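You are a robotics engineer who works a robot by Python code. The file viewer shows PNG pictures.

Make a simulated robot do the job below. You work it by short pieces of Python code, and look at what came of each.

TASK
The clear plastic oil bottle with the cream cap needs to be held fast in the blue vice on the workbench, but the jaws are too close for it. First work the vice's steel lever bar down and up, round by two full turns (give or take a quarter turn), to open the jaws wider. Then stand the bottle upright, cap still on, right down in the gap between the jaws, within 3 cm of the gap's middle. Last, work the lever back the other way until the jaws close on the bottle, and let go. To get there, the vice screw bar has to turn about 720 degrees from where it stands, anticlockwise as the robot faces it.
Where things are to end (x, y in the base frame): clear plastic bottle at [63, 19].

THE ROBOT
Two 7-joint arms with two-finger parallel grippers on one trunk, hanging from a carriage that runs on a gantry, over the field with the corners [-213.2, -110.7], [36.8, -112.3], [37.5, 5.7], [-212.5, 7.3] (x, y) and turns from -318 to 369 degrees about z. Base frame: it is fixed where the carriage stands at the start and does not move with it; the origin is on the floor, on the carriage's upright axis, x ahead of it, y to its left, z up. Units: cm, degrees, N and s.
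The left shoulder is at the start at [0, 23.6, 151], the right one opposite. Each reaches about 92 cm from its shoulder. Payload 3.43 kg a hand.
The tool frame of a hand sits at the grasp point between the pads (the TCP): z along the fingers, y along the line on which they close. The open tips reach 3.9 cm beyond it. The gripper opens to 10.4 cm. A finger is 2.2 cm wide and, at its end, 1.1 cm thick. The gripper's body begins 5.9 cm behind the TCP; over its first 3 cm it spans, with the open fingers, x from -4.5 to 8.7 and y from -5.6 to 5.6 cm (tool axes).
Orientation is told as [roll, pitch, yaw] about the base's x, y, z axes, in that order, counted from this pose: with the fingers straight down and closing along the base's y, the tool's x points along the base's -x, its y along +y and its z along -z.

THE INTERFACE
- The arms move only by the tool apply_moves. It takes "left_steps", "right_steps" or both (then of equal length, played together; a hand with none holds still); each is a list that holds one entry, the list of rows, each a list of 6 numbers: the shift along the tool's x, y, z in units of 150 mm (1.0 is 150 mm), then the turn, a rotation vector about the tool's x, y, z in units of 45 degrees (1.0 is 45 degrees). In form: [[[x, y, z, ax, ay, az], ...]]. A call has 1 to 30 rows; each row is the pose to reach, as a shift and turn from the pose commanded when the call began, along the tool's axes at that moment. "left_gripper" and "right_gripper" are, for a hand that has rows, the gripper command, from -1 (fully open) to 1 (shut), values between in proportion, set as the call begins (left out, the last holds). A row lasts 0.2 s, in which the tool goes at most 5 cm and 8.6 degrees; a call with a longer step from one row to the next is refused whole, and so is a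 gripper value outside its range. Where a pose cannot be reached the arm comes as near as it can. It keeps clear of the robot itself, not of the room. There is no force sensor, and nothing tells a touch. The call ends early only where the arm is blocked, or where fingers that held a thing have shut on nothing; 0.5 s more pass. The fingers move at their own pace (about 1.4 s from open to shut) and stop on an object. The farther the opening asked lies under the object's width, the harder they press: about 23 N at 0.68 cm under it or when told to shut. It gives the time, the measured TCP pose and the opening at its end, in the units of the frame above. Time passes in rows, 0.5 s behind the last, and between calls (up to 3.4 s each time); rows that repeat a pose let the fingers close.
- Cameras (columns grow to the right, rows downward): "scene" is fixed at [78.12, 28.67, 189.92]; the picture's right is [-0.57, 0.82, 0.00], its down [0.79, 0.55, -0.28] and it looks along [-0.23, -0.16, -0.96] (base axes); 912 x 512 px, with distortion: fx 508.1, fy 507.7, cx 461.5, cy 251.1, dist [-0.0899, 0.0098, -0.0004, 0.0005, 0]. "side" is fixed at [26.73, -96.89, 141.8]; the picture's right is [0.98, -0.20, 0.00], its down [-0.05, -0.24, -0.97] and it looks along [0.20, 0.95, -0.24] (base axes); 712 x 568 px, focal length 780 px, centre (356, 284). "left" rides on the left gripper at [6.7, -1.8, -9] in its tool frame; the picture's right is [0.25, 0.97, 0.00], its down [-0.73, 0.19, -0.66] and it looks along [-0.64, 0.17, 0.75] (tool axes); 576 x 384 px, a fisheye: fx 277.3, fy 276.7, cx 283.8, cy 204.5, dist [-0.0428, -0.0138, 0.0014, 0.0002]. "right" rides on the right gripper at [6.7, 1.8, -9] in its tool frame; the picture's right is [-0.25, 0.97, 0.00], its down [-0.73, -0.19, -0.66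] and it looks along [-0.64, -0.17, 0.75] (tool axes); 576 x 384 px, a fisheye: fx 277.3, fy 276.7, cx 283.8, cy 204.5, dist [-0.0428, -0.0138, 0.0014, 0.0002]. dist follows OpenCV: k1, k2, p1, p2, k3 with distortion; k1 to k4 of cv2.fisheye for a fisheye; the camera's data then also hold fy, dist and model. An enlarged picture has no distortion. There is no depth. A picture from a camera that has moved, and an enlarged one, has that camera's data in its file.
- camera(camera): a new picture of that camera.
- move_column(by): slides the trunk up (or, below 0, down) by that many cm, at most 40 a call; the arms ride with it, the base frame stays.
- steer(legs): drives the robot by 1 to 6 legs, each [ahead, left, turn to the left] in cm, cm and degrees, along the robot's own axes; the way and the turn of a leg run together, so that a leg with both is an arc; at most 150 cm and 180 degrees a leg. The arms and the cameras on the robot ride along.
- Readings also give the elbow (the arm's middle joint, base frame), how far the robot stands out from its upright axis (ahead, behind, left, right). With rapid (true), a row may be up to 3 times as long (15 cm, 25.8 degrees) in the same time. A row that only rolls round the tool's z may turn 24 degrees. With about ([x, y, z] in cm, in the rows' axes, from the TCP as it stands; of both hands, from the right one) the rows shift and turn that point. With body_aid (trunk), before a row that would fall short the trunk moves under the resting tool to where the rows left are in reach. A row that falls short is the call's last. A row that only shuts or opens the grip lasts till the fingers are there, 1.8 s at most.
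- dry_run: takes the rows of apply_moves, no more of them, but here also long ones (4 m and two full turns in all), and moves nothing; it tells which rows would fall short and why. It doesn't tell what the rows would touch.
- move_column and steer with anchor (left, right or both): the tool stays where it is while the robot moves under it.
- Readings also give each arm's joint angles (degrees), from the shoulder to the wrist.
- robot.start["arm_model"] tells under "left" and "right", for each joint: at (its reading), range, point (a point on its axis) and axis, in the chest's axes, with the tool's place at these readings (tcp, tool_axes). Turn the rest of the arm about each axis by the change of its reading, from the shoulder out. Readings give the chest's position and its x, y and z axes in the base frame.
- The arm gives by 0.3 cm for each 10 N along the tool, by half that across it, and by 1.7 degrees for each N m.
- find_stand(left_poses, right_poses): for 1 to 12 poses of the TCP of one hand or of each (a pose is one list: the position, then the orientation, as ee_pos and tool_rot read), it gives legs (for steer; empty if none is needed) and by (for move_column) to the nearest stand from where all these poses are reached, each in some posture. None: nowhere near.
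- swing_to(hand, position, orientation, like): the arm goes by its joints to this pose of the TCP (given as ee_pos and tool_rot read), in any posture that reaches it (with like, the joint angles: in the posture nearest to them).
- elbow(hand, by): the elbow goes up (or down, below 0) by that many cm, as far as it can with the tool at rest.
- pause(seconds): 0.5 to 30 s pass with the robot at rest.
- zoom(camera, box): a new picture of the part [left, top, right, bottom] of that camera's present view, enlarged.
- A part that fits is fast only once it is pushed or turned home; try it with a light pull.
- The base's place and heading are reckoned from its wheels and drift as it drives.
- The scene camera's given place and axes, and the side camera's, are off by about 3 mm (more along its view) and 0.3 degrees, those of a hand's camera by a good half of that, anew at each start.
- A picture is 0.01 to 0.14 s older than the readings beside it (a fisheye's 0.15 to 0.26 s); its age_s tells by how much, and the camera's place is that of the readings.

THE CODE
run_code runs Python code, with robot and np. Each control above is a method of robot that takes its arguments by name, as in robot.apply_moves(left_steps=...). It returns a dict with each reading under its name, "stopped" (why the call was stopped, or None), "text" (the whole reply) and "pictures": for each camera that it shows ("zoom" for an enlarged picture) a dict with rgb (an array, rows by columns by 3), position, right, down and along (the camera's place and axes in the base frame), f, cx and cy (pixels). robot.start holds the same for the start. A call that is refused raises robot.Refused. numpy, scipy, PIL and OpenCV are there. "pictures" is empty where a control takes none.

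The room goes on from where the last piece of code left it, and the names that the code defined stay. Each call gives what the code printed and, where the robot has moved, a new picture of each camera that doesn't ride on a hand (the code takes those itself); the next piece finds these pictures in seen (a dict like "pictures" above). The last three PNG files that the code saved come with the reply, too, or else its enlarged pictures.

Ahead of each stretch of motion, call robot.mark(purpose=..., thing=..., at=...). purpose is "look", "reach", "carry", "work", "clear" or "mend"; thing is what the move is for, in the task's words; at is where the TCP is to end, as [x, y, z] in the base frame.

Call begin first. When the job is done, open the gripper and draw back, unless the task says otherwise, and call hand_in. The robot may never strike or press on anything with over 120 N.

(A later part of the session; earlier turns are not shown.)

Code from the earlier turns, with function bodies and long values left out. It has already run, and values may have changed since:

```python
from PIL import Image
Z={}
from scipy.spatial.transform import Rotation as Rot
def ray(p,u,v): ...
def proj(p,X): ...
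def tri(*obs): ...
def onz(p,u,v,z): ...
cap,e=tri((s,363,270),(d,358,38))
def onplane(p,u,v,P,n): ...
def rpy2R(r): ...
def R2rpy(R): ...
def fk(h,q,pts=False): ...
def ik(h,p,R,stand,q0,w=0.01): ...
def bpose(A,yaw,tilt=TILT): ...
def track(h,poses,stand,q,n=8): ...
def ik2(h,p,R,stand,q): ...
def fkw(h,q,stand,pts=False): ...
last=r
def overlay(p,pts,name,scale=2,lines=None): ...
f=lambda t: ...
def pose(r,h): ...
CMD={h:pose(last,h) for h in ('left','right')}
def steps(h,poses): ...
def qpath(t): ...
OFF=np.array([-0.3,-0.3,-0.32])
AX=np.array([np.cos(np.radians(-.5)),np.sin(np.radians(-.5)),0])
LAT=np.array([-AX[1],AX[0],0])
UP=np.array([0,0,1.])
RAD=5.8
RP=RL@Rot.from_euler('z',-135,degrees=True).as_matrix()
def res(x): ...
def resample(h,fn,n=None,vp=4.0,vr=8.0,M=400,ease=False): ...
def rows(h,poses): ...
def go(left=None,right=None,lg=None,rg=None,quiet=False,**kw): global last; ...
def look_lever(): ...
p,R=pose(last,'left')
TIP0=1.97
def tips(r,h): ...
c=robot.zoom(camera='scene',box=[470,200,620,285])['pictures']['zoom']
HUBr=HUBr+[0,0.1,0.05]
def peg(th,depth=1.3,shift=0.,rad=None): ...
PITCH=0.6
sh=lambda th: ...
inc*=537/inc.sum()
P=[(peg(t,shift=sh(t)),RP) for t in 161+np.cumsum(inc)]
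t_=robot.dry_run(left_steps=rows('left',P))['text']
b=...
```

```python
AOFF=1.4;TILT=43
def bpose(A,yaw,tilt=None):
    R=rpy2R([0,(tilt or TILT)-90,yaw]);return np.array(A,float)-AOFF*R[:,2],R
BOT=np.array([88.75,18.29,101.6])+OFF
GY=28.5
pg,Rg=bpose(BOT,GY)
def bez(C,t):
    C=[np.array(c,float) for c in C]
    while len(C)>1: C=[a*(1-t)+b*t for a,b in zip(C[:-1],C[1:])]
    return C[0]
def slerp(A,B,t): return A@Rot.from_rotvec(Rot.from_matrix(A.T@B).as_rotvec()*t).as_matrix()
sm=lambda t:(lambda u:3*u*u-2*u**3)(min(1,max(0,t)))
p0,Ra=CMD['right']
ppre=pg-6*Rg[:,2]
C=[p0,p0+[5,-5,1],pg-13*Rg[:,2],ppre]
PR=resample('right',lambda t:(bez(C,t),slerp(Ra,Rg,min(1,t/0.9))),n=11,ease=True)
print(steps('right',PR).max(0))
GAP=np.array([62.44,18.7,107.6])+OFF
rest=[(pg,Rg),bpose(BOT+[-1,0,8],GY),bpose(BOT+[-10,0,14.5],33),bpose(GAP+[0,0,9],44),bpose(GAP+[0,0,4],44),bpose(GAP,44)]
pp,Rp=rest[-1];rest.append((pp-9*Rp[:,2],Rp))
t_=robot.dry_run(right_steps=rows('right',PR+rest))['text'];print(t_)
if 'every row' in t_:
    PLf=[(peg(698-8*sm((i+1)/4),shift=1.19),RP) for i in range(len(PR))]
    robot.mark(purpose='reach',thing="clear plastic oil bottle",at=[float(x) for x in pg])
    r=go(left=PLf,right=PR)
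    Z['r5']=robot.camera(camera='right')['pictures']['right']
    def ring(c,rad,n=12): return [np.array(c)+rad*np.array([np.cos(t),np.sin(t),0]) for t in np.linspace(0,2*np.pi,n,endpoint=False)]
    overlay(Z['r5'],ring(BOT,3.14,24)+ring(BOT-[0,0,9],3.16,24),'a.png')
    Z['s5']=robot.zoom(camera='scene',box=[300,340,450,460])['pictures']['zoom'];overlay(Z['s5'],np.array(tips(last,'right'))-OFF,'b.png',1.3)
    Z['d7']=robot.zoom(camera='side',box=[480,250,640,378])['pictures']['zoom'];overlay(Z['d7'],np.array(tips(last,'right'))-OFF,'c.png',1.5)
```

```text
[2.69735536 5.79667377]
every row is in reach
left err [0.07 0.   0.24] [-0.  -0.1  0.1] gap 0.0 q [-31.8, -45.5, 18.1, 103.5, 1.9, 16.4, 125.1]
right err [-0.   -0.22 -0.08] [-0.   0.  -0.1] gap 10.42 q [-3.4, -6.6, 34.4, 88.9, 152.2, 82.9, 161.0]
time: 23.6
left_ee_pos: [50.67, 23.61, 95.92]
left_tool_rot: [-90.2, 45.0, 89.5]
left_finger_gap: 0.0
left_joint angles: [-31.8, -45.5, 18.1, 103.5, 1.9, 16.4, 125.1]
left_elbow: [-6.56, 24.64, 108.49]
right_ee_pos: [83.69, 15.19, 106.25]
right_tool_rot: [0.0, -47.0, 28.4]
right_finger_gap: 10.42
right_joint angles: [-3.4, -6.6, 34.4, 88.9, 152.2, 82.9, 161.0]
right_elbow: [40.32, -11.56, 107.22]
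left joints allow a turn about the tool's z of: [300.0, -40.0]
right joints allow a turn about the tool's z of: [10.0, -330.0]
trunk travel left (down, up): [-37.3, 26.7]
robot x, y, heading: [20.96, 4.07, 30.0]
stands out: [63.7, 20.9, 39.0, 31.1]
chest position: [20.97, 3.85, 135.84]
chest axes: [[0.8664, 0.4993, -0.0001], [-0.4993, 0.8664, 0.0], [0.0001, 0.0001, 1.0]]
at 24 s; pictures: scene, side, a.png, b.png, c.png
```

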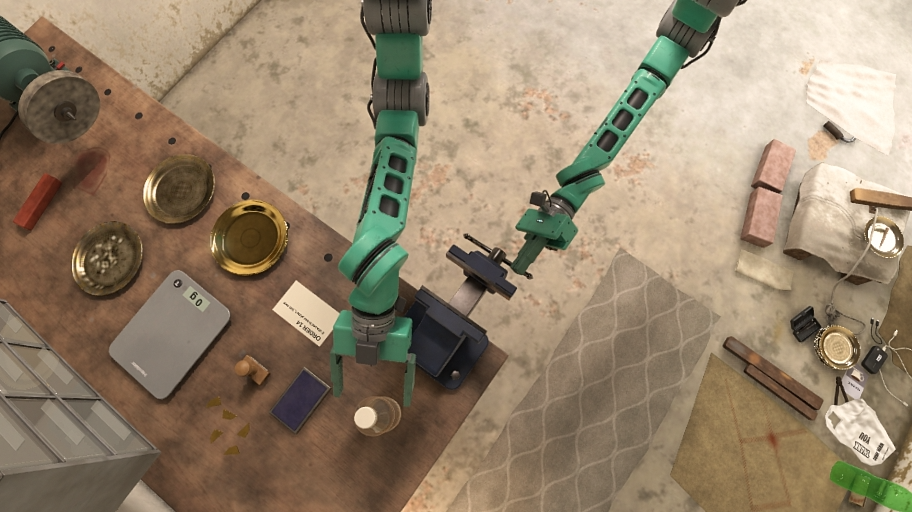

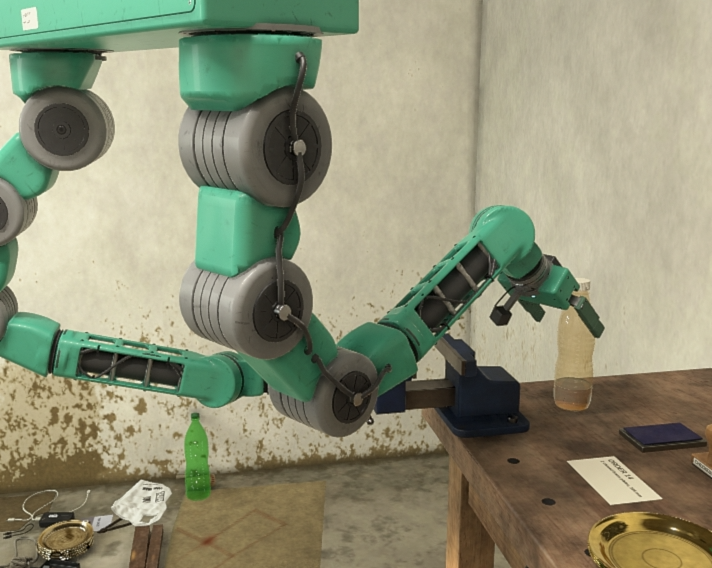

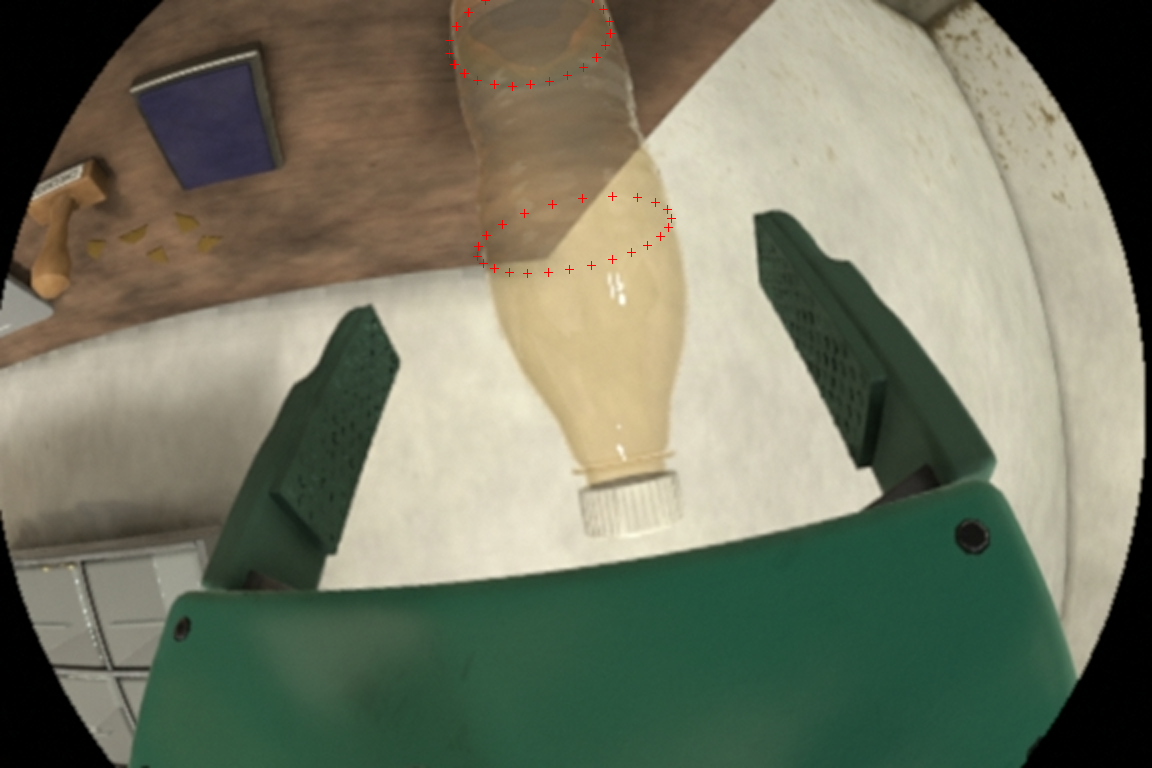

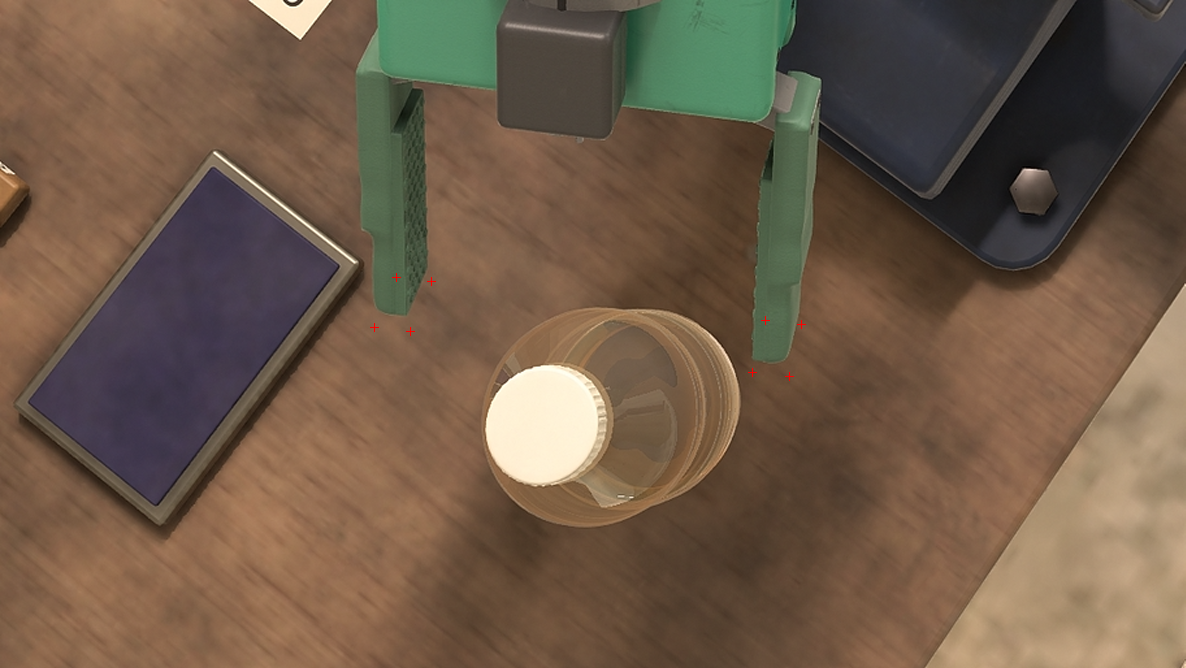

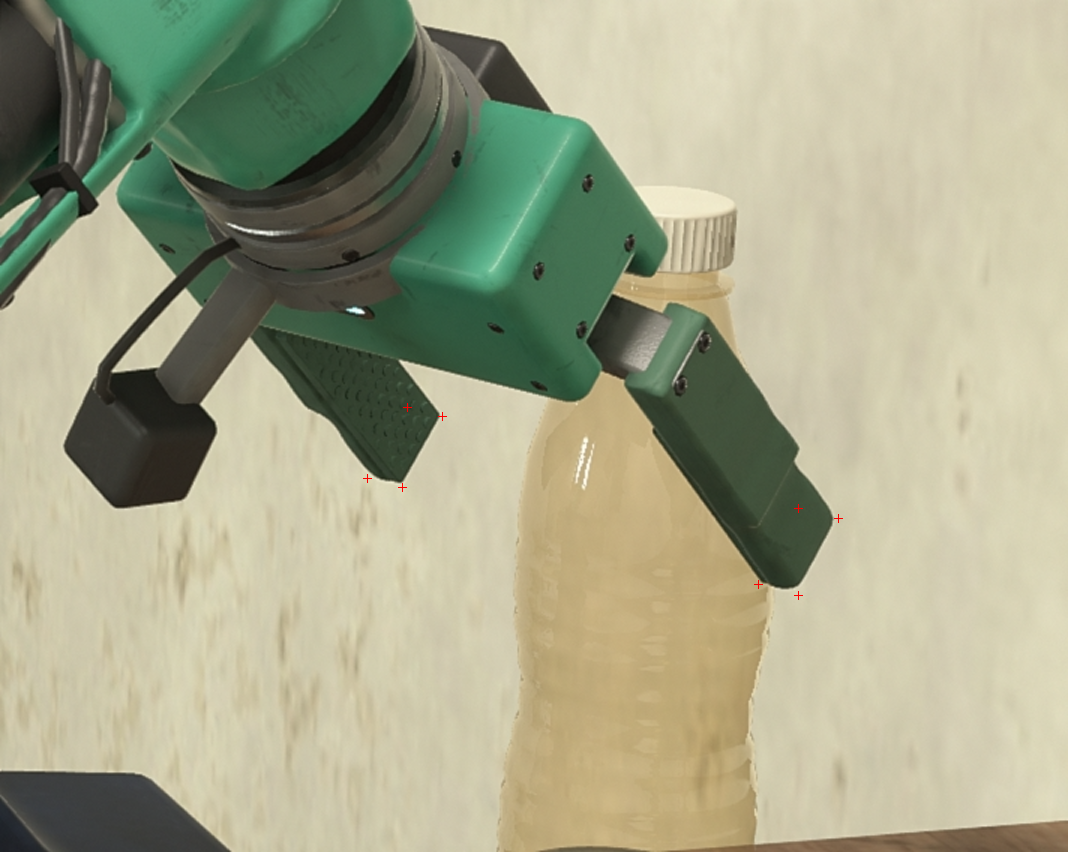

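```python
s,d=Z['s5'],Z['d7']
p,R=pose(last,'right')
fw=np.array([np.cos(np.radians(GY)),np.sin(np.radians(GY)),0]);lf=np.array([-fw[1],fw[0],0])
B0=BOT-OFF
tl=tri((s,753/1.3,358/1.3),(d,438/1.5,415/1.5));print('left inner top tip',tl,(R.T@(tl[0]+OFF-p)).round(2))
for z in (112,113,114,115):
    X=onz(s,555/1.3,132/1.3,z);print(z,'box edge along/lat',((X-B0)@fw).round(2),((X-B0)@lf).round(2),(R.T@(X+OFF-p)).round(2))
for z in (110,111,112):
    X=onz(s,690/1.3,116/1.3,z);print(z,'body edge along',((X-B0)@fw).round(2),(R.T@(X+OFF-p)).round(2))
Z['s6']=robot.zoom(camera='scene',box=[400,220,560,360])['pictures']['zoom']
```

```text
left inner top tip (array([ 84.4 ,  21.56, 104.82]), [0.05, 0.05]) [-0.94  5.14  3.57]
112 box edge along/lat -7.88 -0.65 [-2.36 -0.46 -5.43]
113 box edge along/lat -7.84 -0.46 [-3.12 -0.27 -6.08]
114 box edge along/lat -7.79 -0.26 [-3.89 -0.08 -6.73]
115 box edge along/lat -7.74 -0.07 [-4.65  0.11 -7.38]
110 body edge along -8.86 [-0.23  2.97 -4.78]
111 body edge along -8.79 [-1.    3.1  -5.42]
112 body edge along -8.73 [-1.78  3.25 -6.06]
at 24 s; pictures: 047_zoom.png
```

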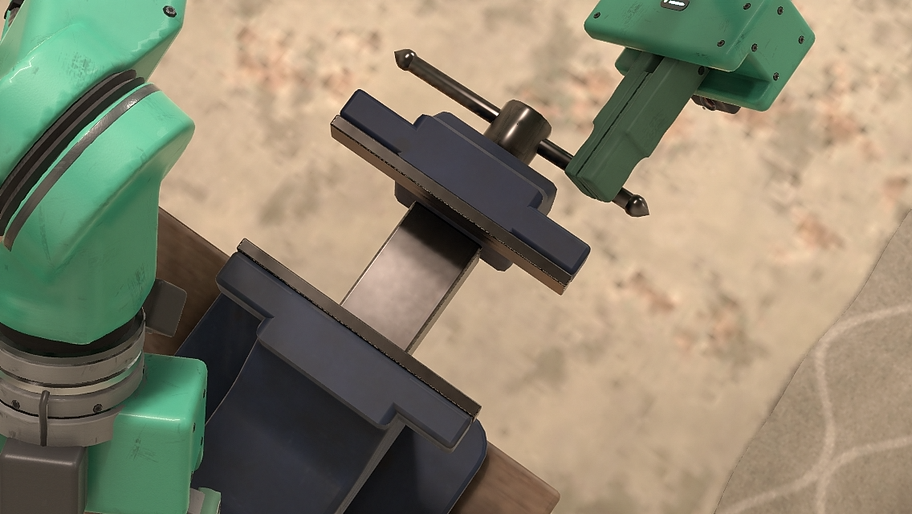

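```python
s=Z['s6']
J=[onz(s,u,v,100.9) for u,v in [(244,238),(481,408),(330,121),(562,294)]];print(J)
print('slide',[onz(s,u,v,94.52) for u,v in [(341,303),(415,203),(408,350),(479,251)]])
CMD['right']=(CMD['right'][0]+[0,-0.17,-0.05],CMD['right'][1])
pg2=pg+0.45*Rg[:,2]
p0=CMD['right'][0]
P=[(p0+(pg2-p0)*u,Rg) for u in (0.2,0.5,0.8,1.0)]
robot.mark(purpose='reach',thing="clear plastic oil bottle",at=[float(x) for x in pg2])
r=go(right=P,rg=1-8.6/5.21,quiet=True)
if not r['stopped']:
    r=go(right=[(pg2,Rg)],rg=1-5.6/5.21,quiet=True)
Z['r6']=robot.camera(camera='right')['pictures']['right']
overlay(Z['r6'],ring(BOT,3.14,24),'a.png')
Z['s7']=robot.zoom(camera='scene',box=[300,340,450,460])['pictures']['zoom'];overlay(Z['s7'],[cap],'b.png',1.3)
Z['d8']=robot.zoom(camera='side',box=[490,270,670,420])['pictures']['zoom'];overlay(Z['d8'],[cap],'c.png',1)
```

```text
[array([ 65.88,  11.54, 100.9 ]), array([ 66.13,  25.76, 100.9 ]), array([ 58.58,  11.55, 100.9 ]), array([ 59.28,  25.91, 100.9 ])]
slide [array([64.92, 16.51, 94.52]), array([58.3 , 16.63, 94.52]), array([64.95, 20.78, 94.52]), array([58.51, 20.87, 94.52])]
right err [-0.15  0.09 -0.14] [-0.   0.  -0.1] gap 8.59 q [-3.2, 2.5, 28.6, 77.6, 155.7, 73.1, 164.9]
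right err [-0.12 -0.02 -0.03] [-0.   0.  -0.1] gap 6.07 q [-3.2, 2.5, 28.7, 77.7, 155.6, 73.2, 164.8]
at 26 s; pictures: scene, side, a.png, b.png, c.png
```

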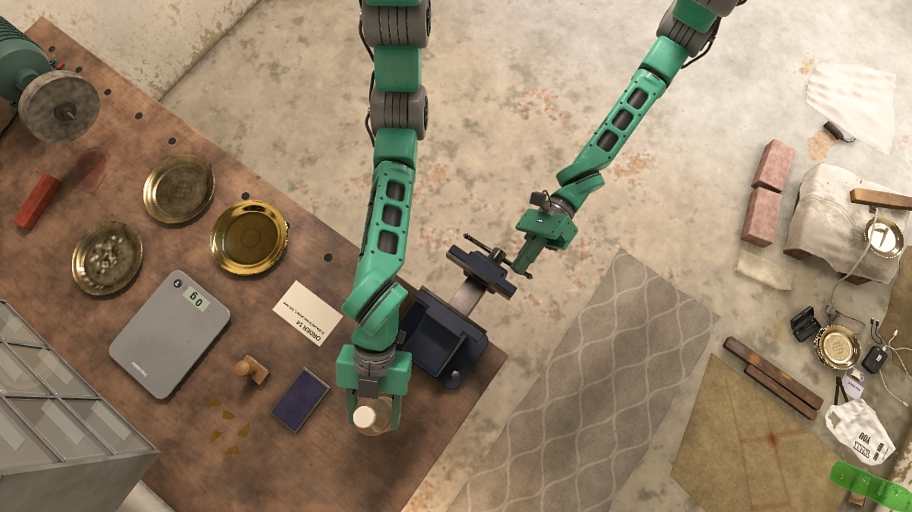

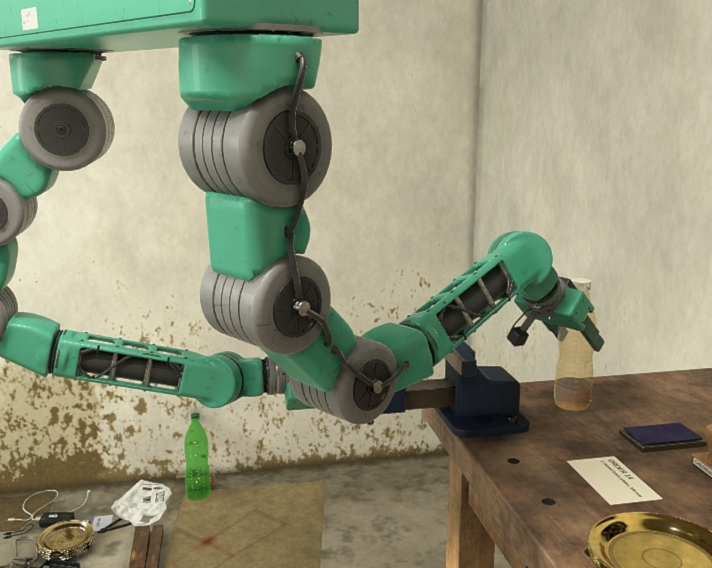

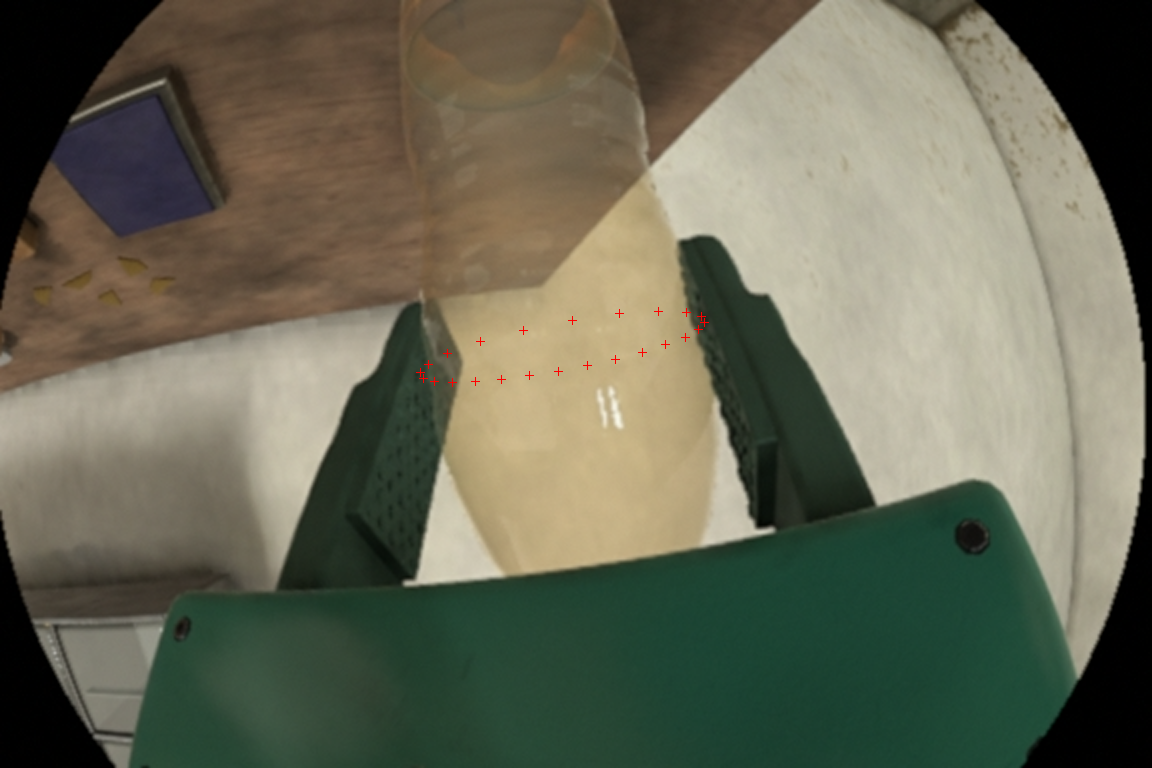

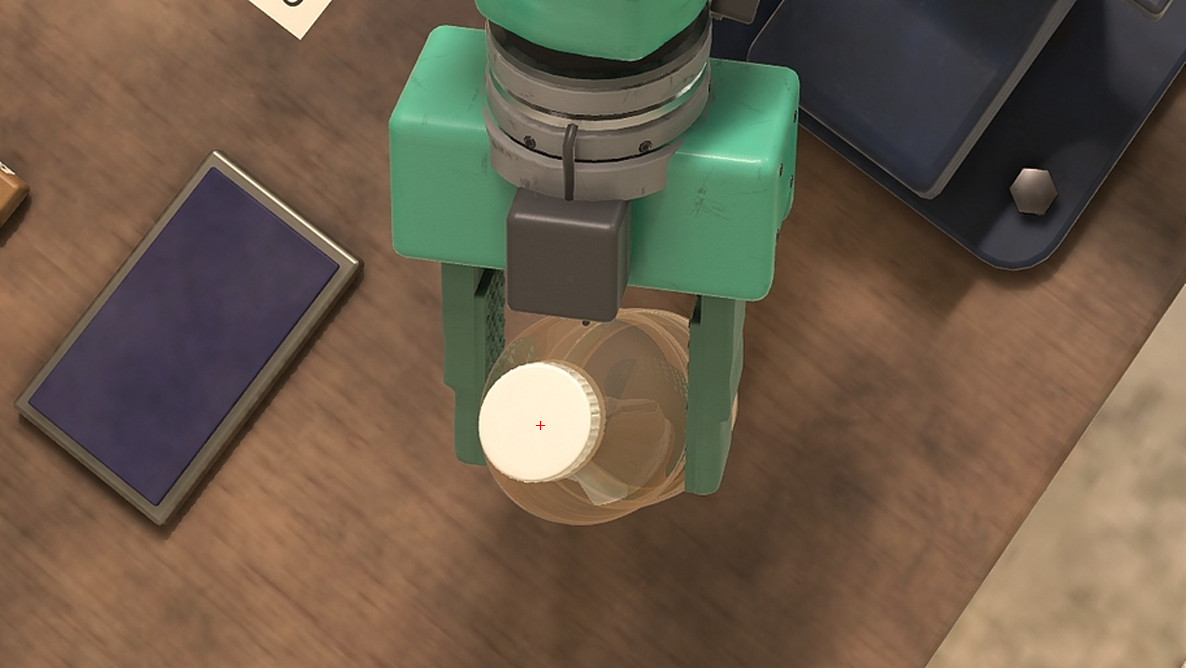

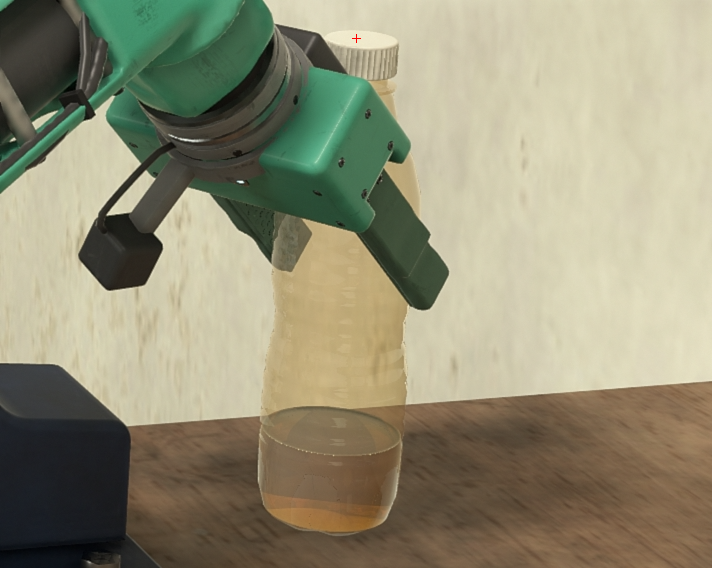

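```python
A0=BOT+[0.03,-0.08,0]
AT=Rg.T@(A0-pg2)
def hold(A,yaw):
    R=rpy2R([0,TILT-90,yaw]);return np.array(A,float)-R@AT,R
PY=44
A1=np.array([62.40,18.7,101.6+13.7])+OFF
C=[A0,A0+[0,0,14],A0+[0,0,17],A1+[9,0,3],A1+[0,0,2.5],A1]
P=resample('right',lambda t:hold(bez(C,t),GY+(PY-GY)*sm((t-0.15)/0.85)),n=17,ease=True)
for p,R in P: print((p+R@AT-OFF-[0,0,13.1]).round(1),end=' ')
print(steps('right',P).max(0))
t_=robot.dry_run(right_steps=rows('right',P+[hold(A1-[0,0,7.8],PY)]))['text'];print(t_)
ok=all((b[2]>98.7 or b[0]>82.5) and (b[2]>102 or b[0]>74) for b in [p+R@AT-OFF-[0,0,13.1] for p,R in P]);print(ok)
if 'every row' in t_ and ok:
    robot.mark(purpose='carry',thing="clear plastic oil bottle",at=[float(x) for x in hold(A1-[0,0,7.7],PY)[0]])
    r=go(right=P,quiet=True)
    Z['r7']=robot.camera(camera='right')['pictures']['right']
    overlay(Z['r7'],ring(A1,3.14,24),'a.png')
    Z['s8']=robot.zoom(camera='scene',box=[400,240,540,360])['pictures']['zoom'];overlay(Z['s8'],[A1-OFF+[0,0,9.44]],'b.png',1.3)
    Z['d9']=robot.zoom(camera='side',box=[340,205,540,405])['pictures']['zoom'];overlay(Z['d9'],[A1-OFF+[0,0,9.44]]+ring(A1-OFF-[0,0,9],3.16,24),'c.png',1.7)
```

```text
[88.8 18.2 89.8] [88.8 18.2 91.5] [88.7 18.2 93.5] [88.5 18.2 95.7] [87.9 18.2 98.1] [ 86.8  18.3 100.4] [ 84.7  18.3 102.2] [ 82.2  18.4 103.3] [ 79.5  18.4 104. ] [ 76.7  18.5 104.4] [ 74.   18.5 104.5] [ 71.3  18.6 104.5] [ 68.9  18.6 104.4] [ 66.7  18.7 104.2] [ 64.7  18.7 103.8] [ 63.2  18.7 103.2] [ 62.4  18.7 102.2] [2.81274591 1.67633968]
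every row is in reach
True
right err [-0.01  0.12 -0.18] [ 0.1 -0.  -0. ] gap 6.13 q [-23.9, -29.2, 42.2, 120.3, 139.6, 104.9, 154.2]
at 30 s; pictures: scene, side, a.png, b.png, c.png
```

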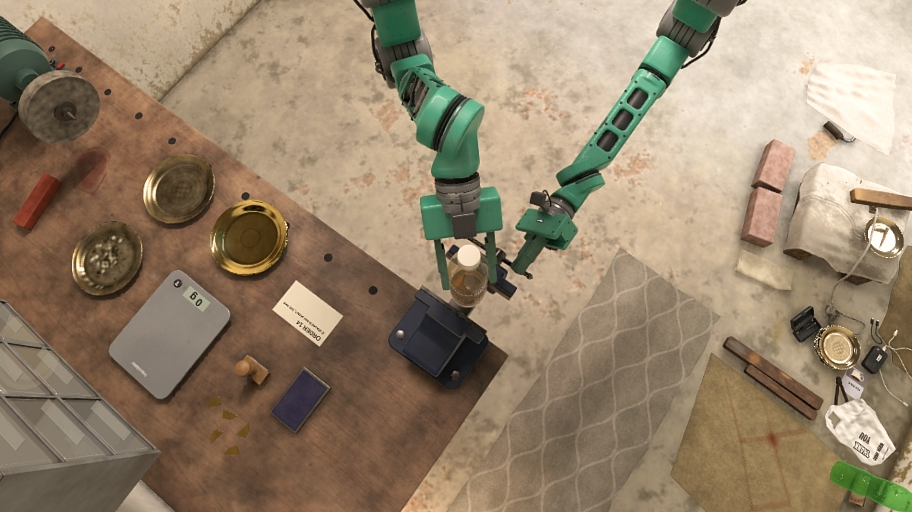

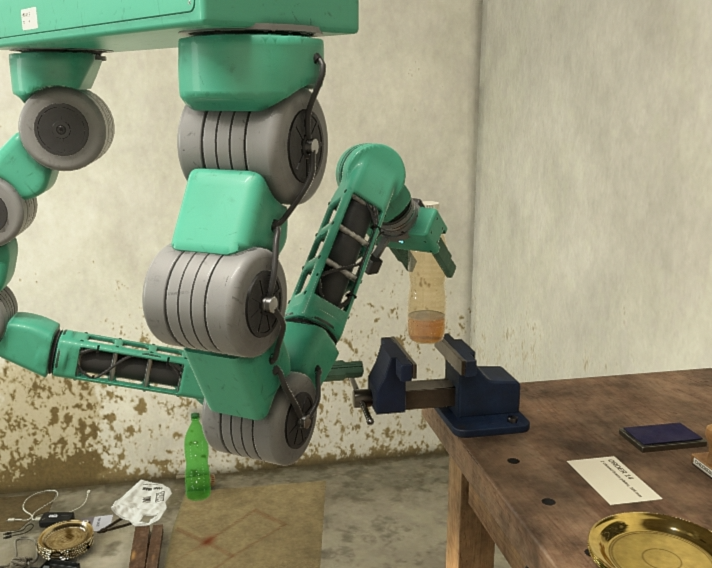

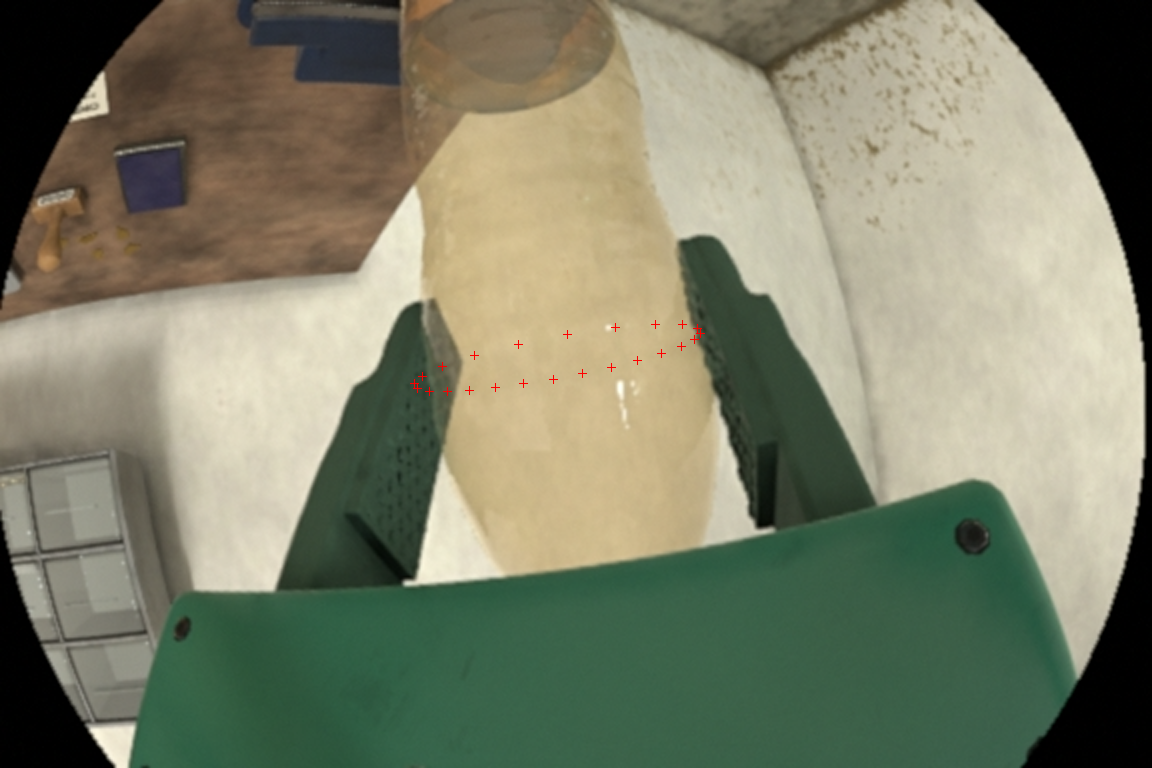

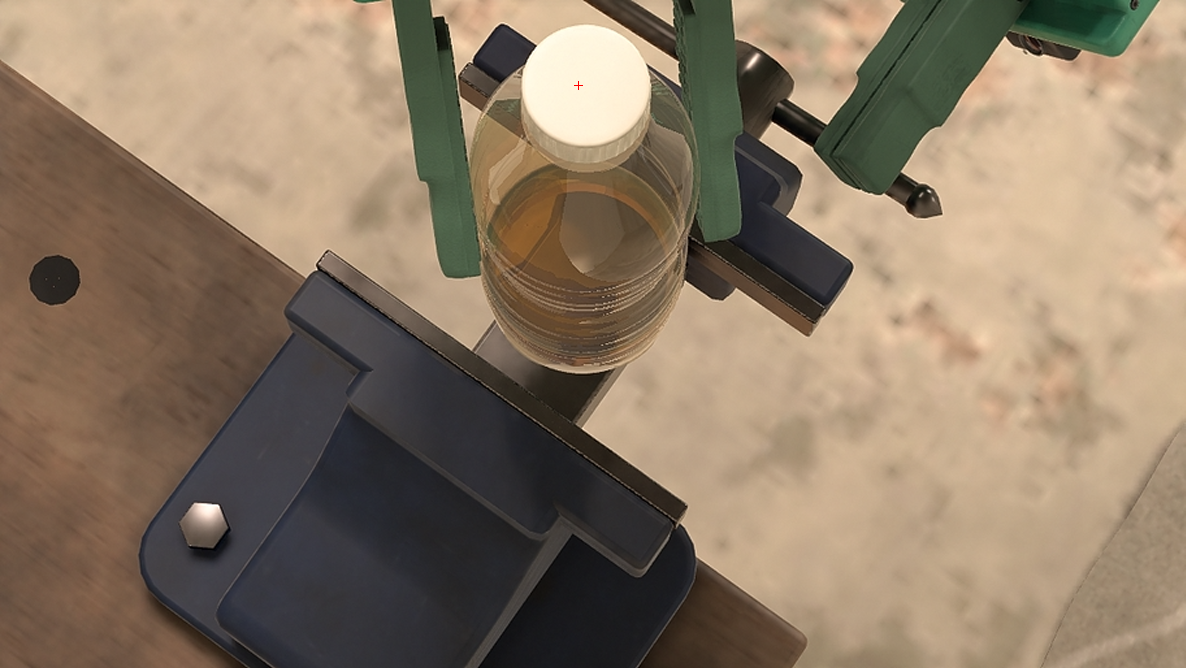

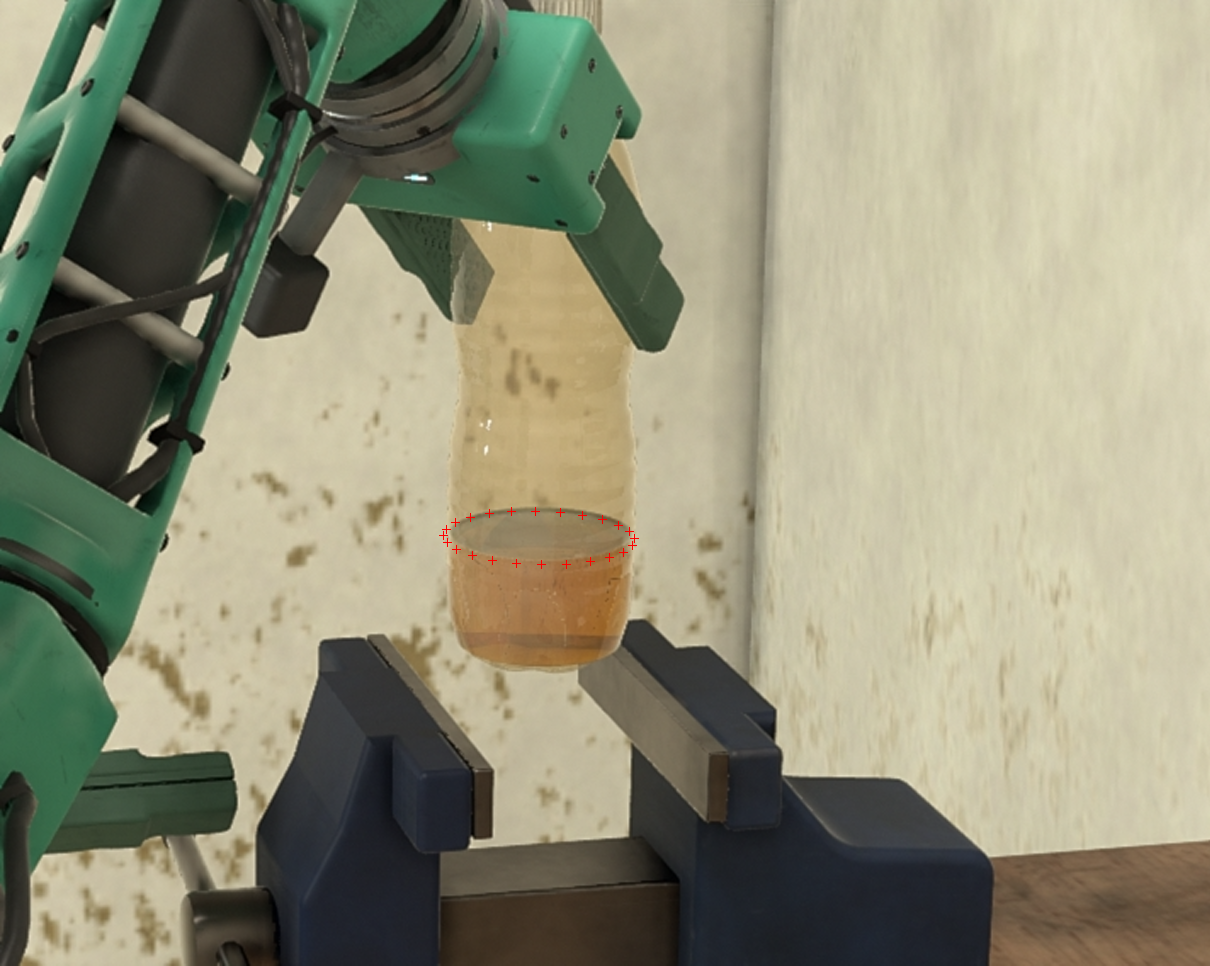

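```python
print('cap',onz(Z['s8'],586/1.3,85/1.3,124.7))
d=Z['d9'];n=A1-OFF-d['position'];n[2]=0;n/=np.linalg.norm(n)
print('oil ring',onplane(d,542/1.7,535/1.7,A1-OFF,n).round(2))
print('jaws',onz(d,493/1.7,770/1.7,100.9),onz(d,710/1.7,754/1.7,100.9),onz(d,384/1.7,634/1.7,100.9))
A2=A1+[-0.02,-0.1,-7.78]
P=[hold(A1+(A2-A1)*[min(1,3*u),min(1,3*u),u],PY) for u in (0.08,0.22,0.39,0.56,0.72,0.85,0.94,1.0)]
r=go(right=P,quiet=True)
Z['r8']=robot.camera(camera='right')['pictures']['right']
Image.fromarray(np.hstack([Z['r7']['rgb'],Z['r8']['rgb']])).save('a.png')
Z['s9']=robot.zoom(camera='scene',box=[400,240,540,360])['pictures']['zoom'];overlay(Z['s9'],[A2-OFF+[0,0,9.44]],'b.png',1.3)
Z['d10']=robot.zoom(camera='side',box=[360,305,490,409])['pictures']['zoom'];overlay(Z['d10'],ring([62.4,18.7,94.52],2.2,12),'c.png',1.5)
```

```text
cap [ 62.3   18.85 124.7 ]
oil ring [ 62.51  18.67 106.36]
jaws [ 58.85  11.49 100.9 ] [ 66.07  11.51 100.9 ] [ 58.98  25.74 100.9 ]
right err [0.01 0.   0.28] [ 0.2 -0.3 -0.2] gap 6.08 q [-24.0, -32.4, 32.5, 121.3, 146.1, 88.9, 162.7]
at 32 s; pictures: scene, side, a.png, b.png, c.png
```

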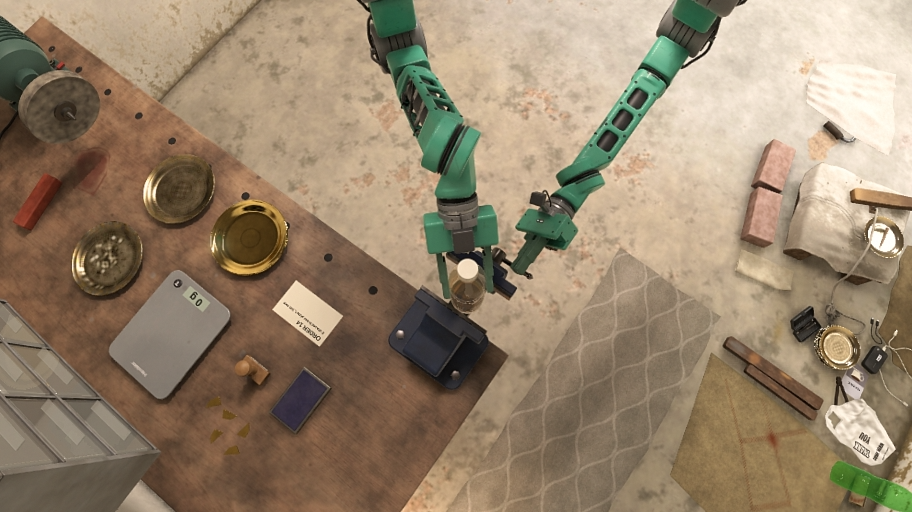

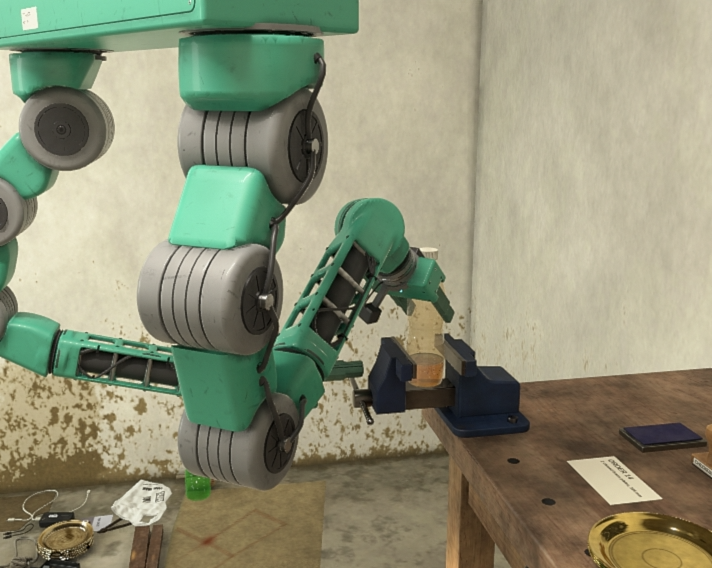

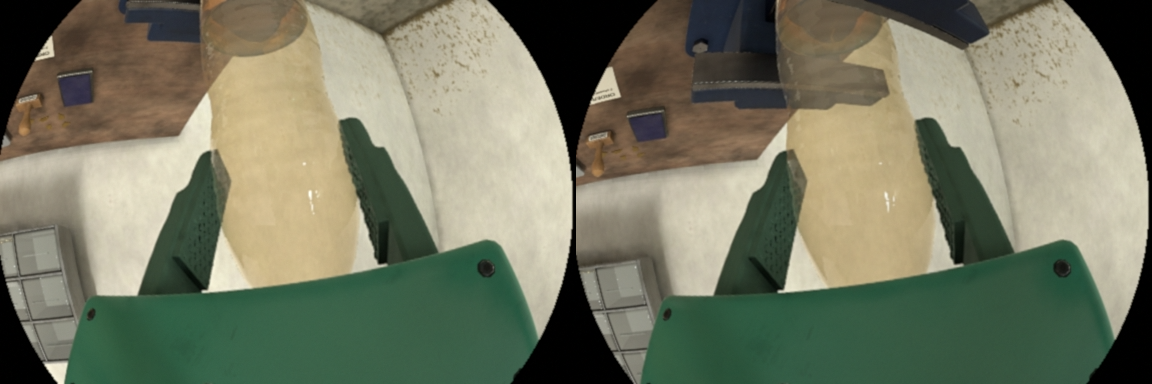

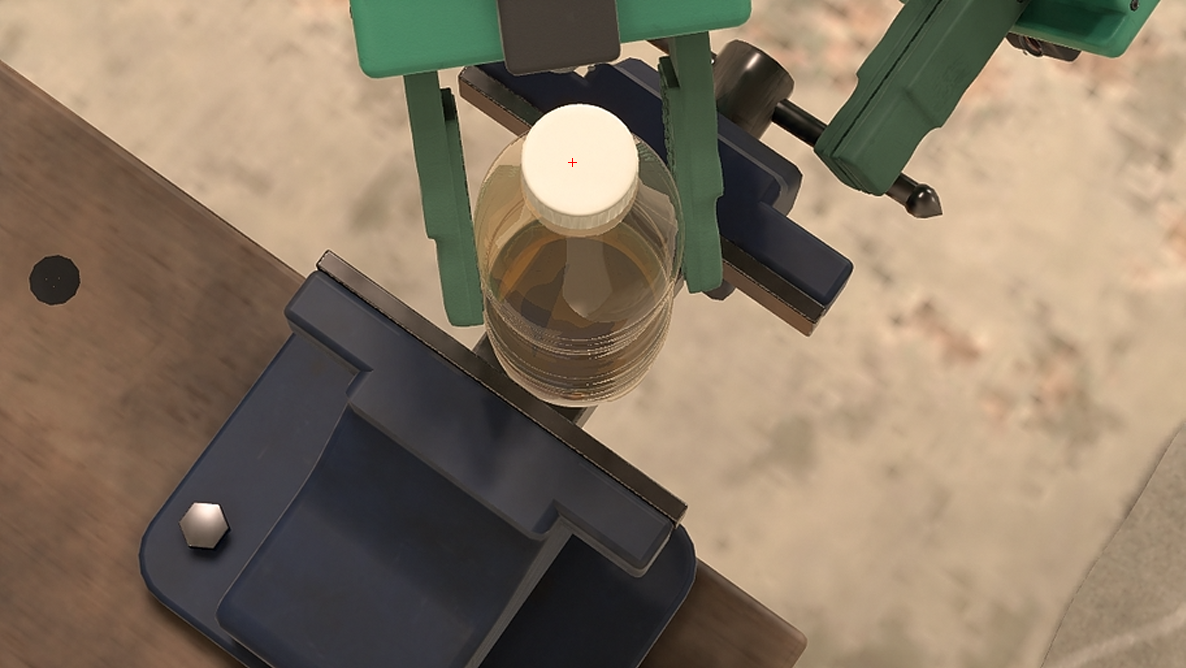

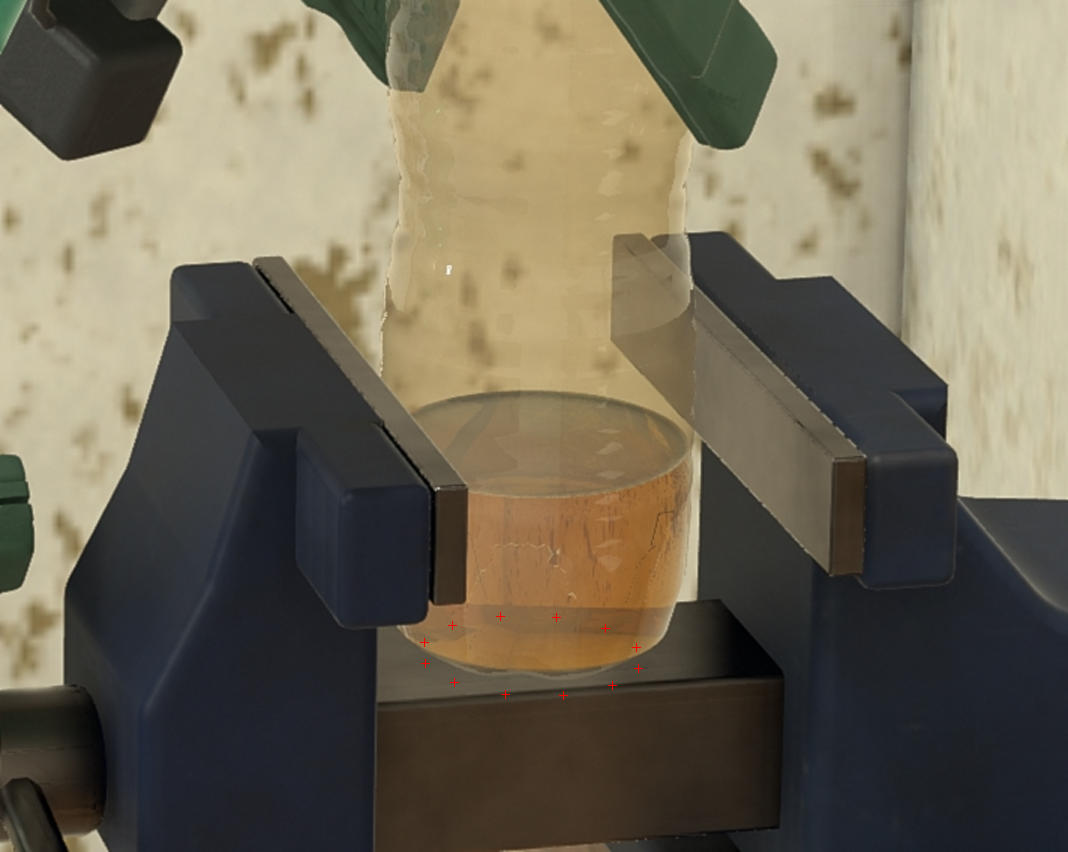

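```python
X=onz(Z['d3'],330,535.5,88.52);print(X,np.linalg.norm(X[:2]-[88.77,18.27]))
X=onz(Z['d10'],550/1.5,678/1.5,94.52);print(X,np.linalg.norm(X[:2]-[62.5,18.7]))
print('slide edge',onplane(Z['d10'],560/1.5,690/1.5,[0,16.58,0],[0,1,0]).round(2),onplane(Z['d10'],700/1.5,601/1.5,[0,20.82,0],[0,1,0]).round(2))
print('hand z now',last['right_ee_pos'],'at grasp',pg2.round(2))
Z['d11']=robot.zoom(camera='side',box=[365,235,495,339])['pictures']['zoom']
shc=lambda th:PITCH*(min(715,th+180-21))/360
P=[(peg(t,shift=shc(t)),RP) for t in np.linspace(690,-60,30)[1:]]
print(robot.dry_run(left_steps=rows('left',P))['text'])
```

```text
[88.13 16.43 88.52] 1.9481273059017474
[62.41 17.41 94.52] 1.2931357237351377
slide edge [62.36 16.58 94.59] [66.64 20.82 94.54]
hand z now [61.54, 17.89, 108.13] at grasp [ 87.84  17.66 101.93]
every row is in reach
at 32 s; pictures: scene, side, 065_zoom.png
```

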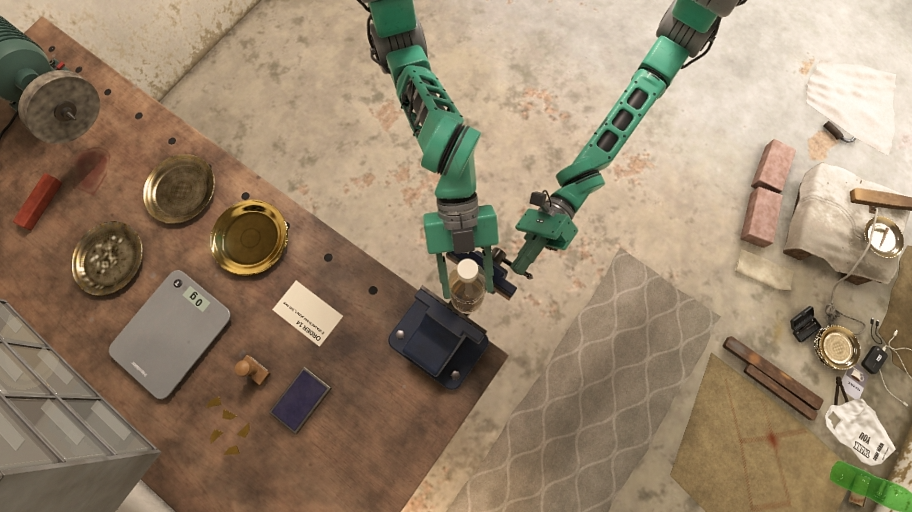

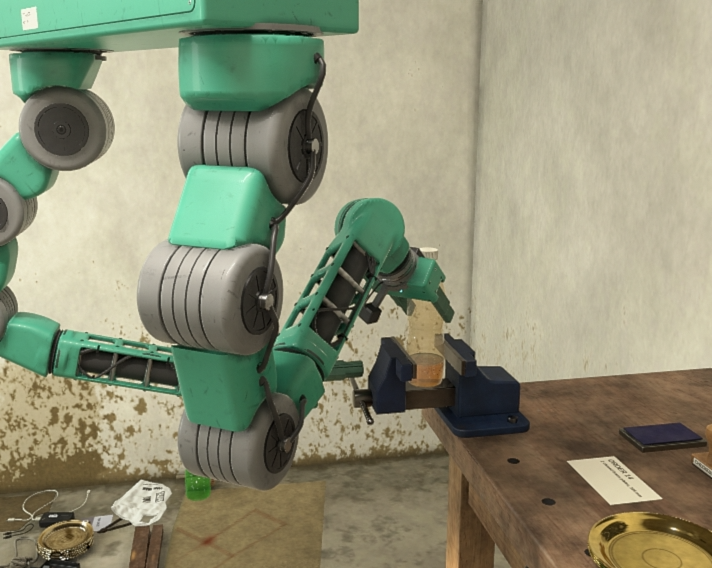

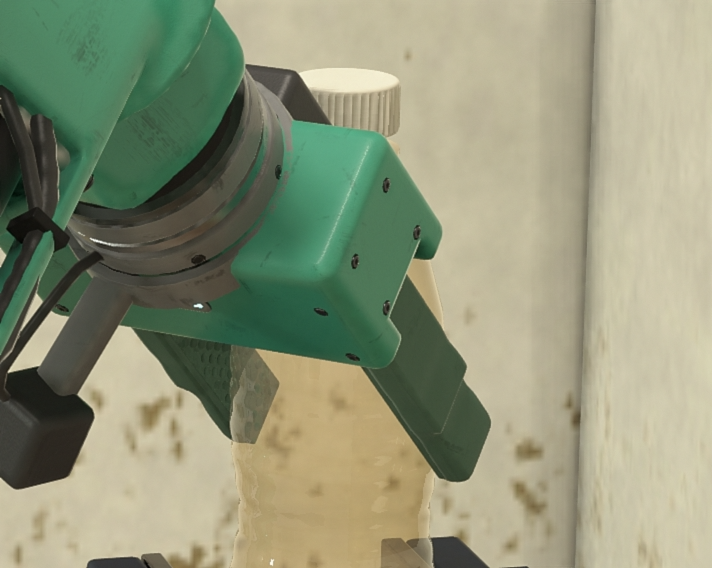

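```python
pp,Rp=CMD['right']
pend=np.array([56.5,6.0,116.0]);Rend=rpy2R([0,TILT-90,40])
C=[pp,pp-9*Rp[:,2],pend]
PRet=resample('right',lambda t:(bez(C,t),slerp(Rp,Rend,t*t)),n=8,ease=True)
print(robot.dry_run(right_steps=rows('right',PRet))['text'])
robot.mark(purpose='clear',thing="clear plastic oil bottle",at=[float(x) for x in pend])
r=go(right=[(pp,Rp)],rg=-1,quiet=True)
Z['s10']=robot.zoom(camera='scene',box=[400,240,540,360])['pictures']['zoom'];overlay(Z['s10'],[A2-OFF+[0,0,9.44]],'b.png',1.3)
Z['d12']=robot.zoom(camera='side',box=[360,305,490,409])['pictures']['zoom'];overlay(Z['d12'],ring([62.4,18.7,94.52],2.2,12),'c.png',1.5)
```

```text
every row is in reach
right err [ 0.01 -0.03 -0.08] [-0.2 -0.  -0.2] gap 10.41 q [-23.8, -32.3, 32.5, 121.0, 146.2, 89.2, 162.5]
at 33 s; pictures: scene, side, b.png, c.png
```

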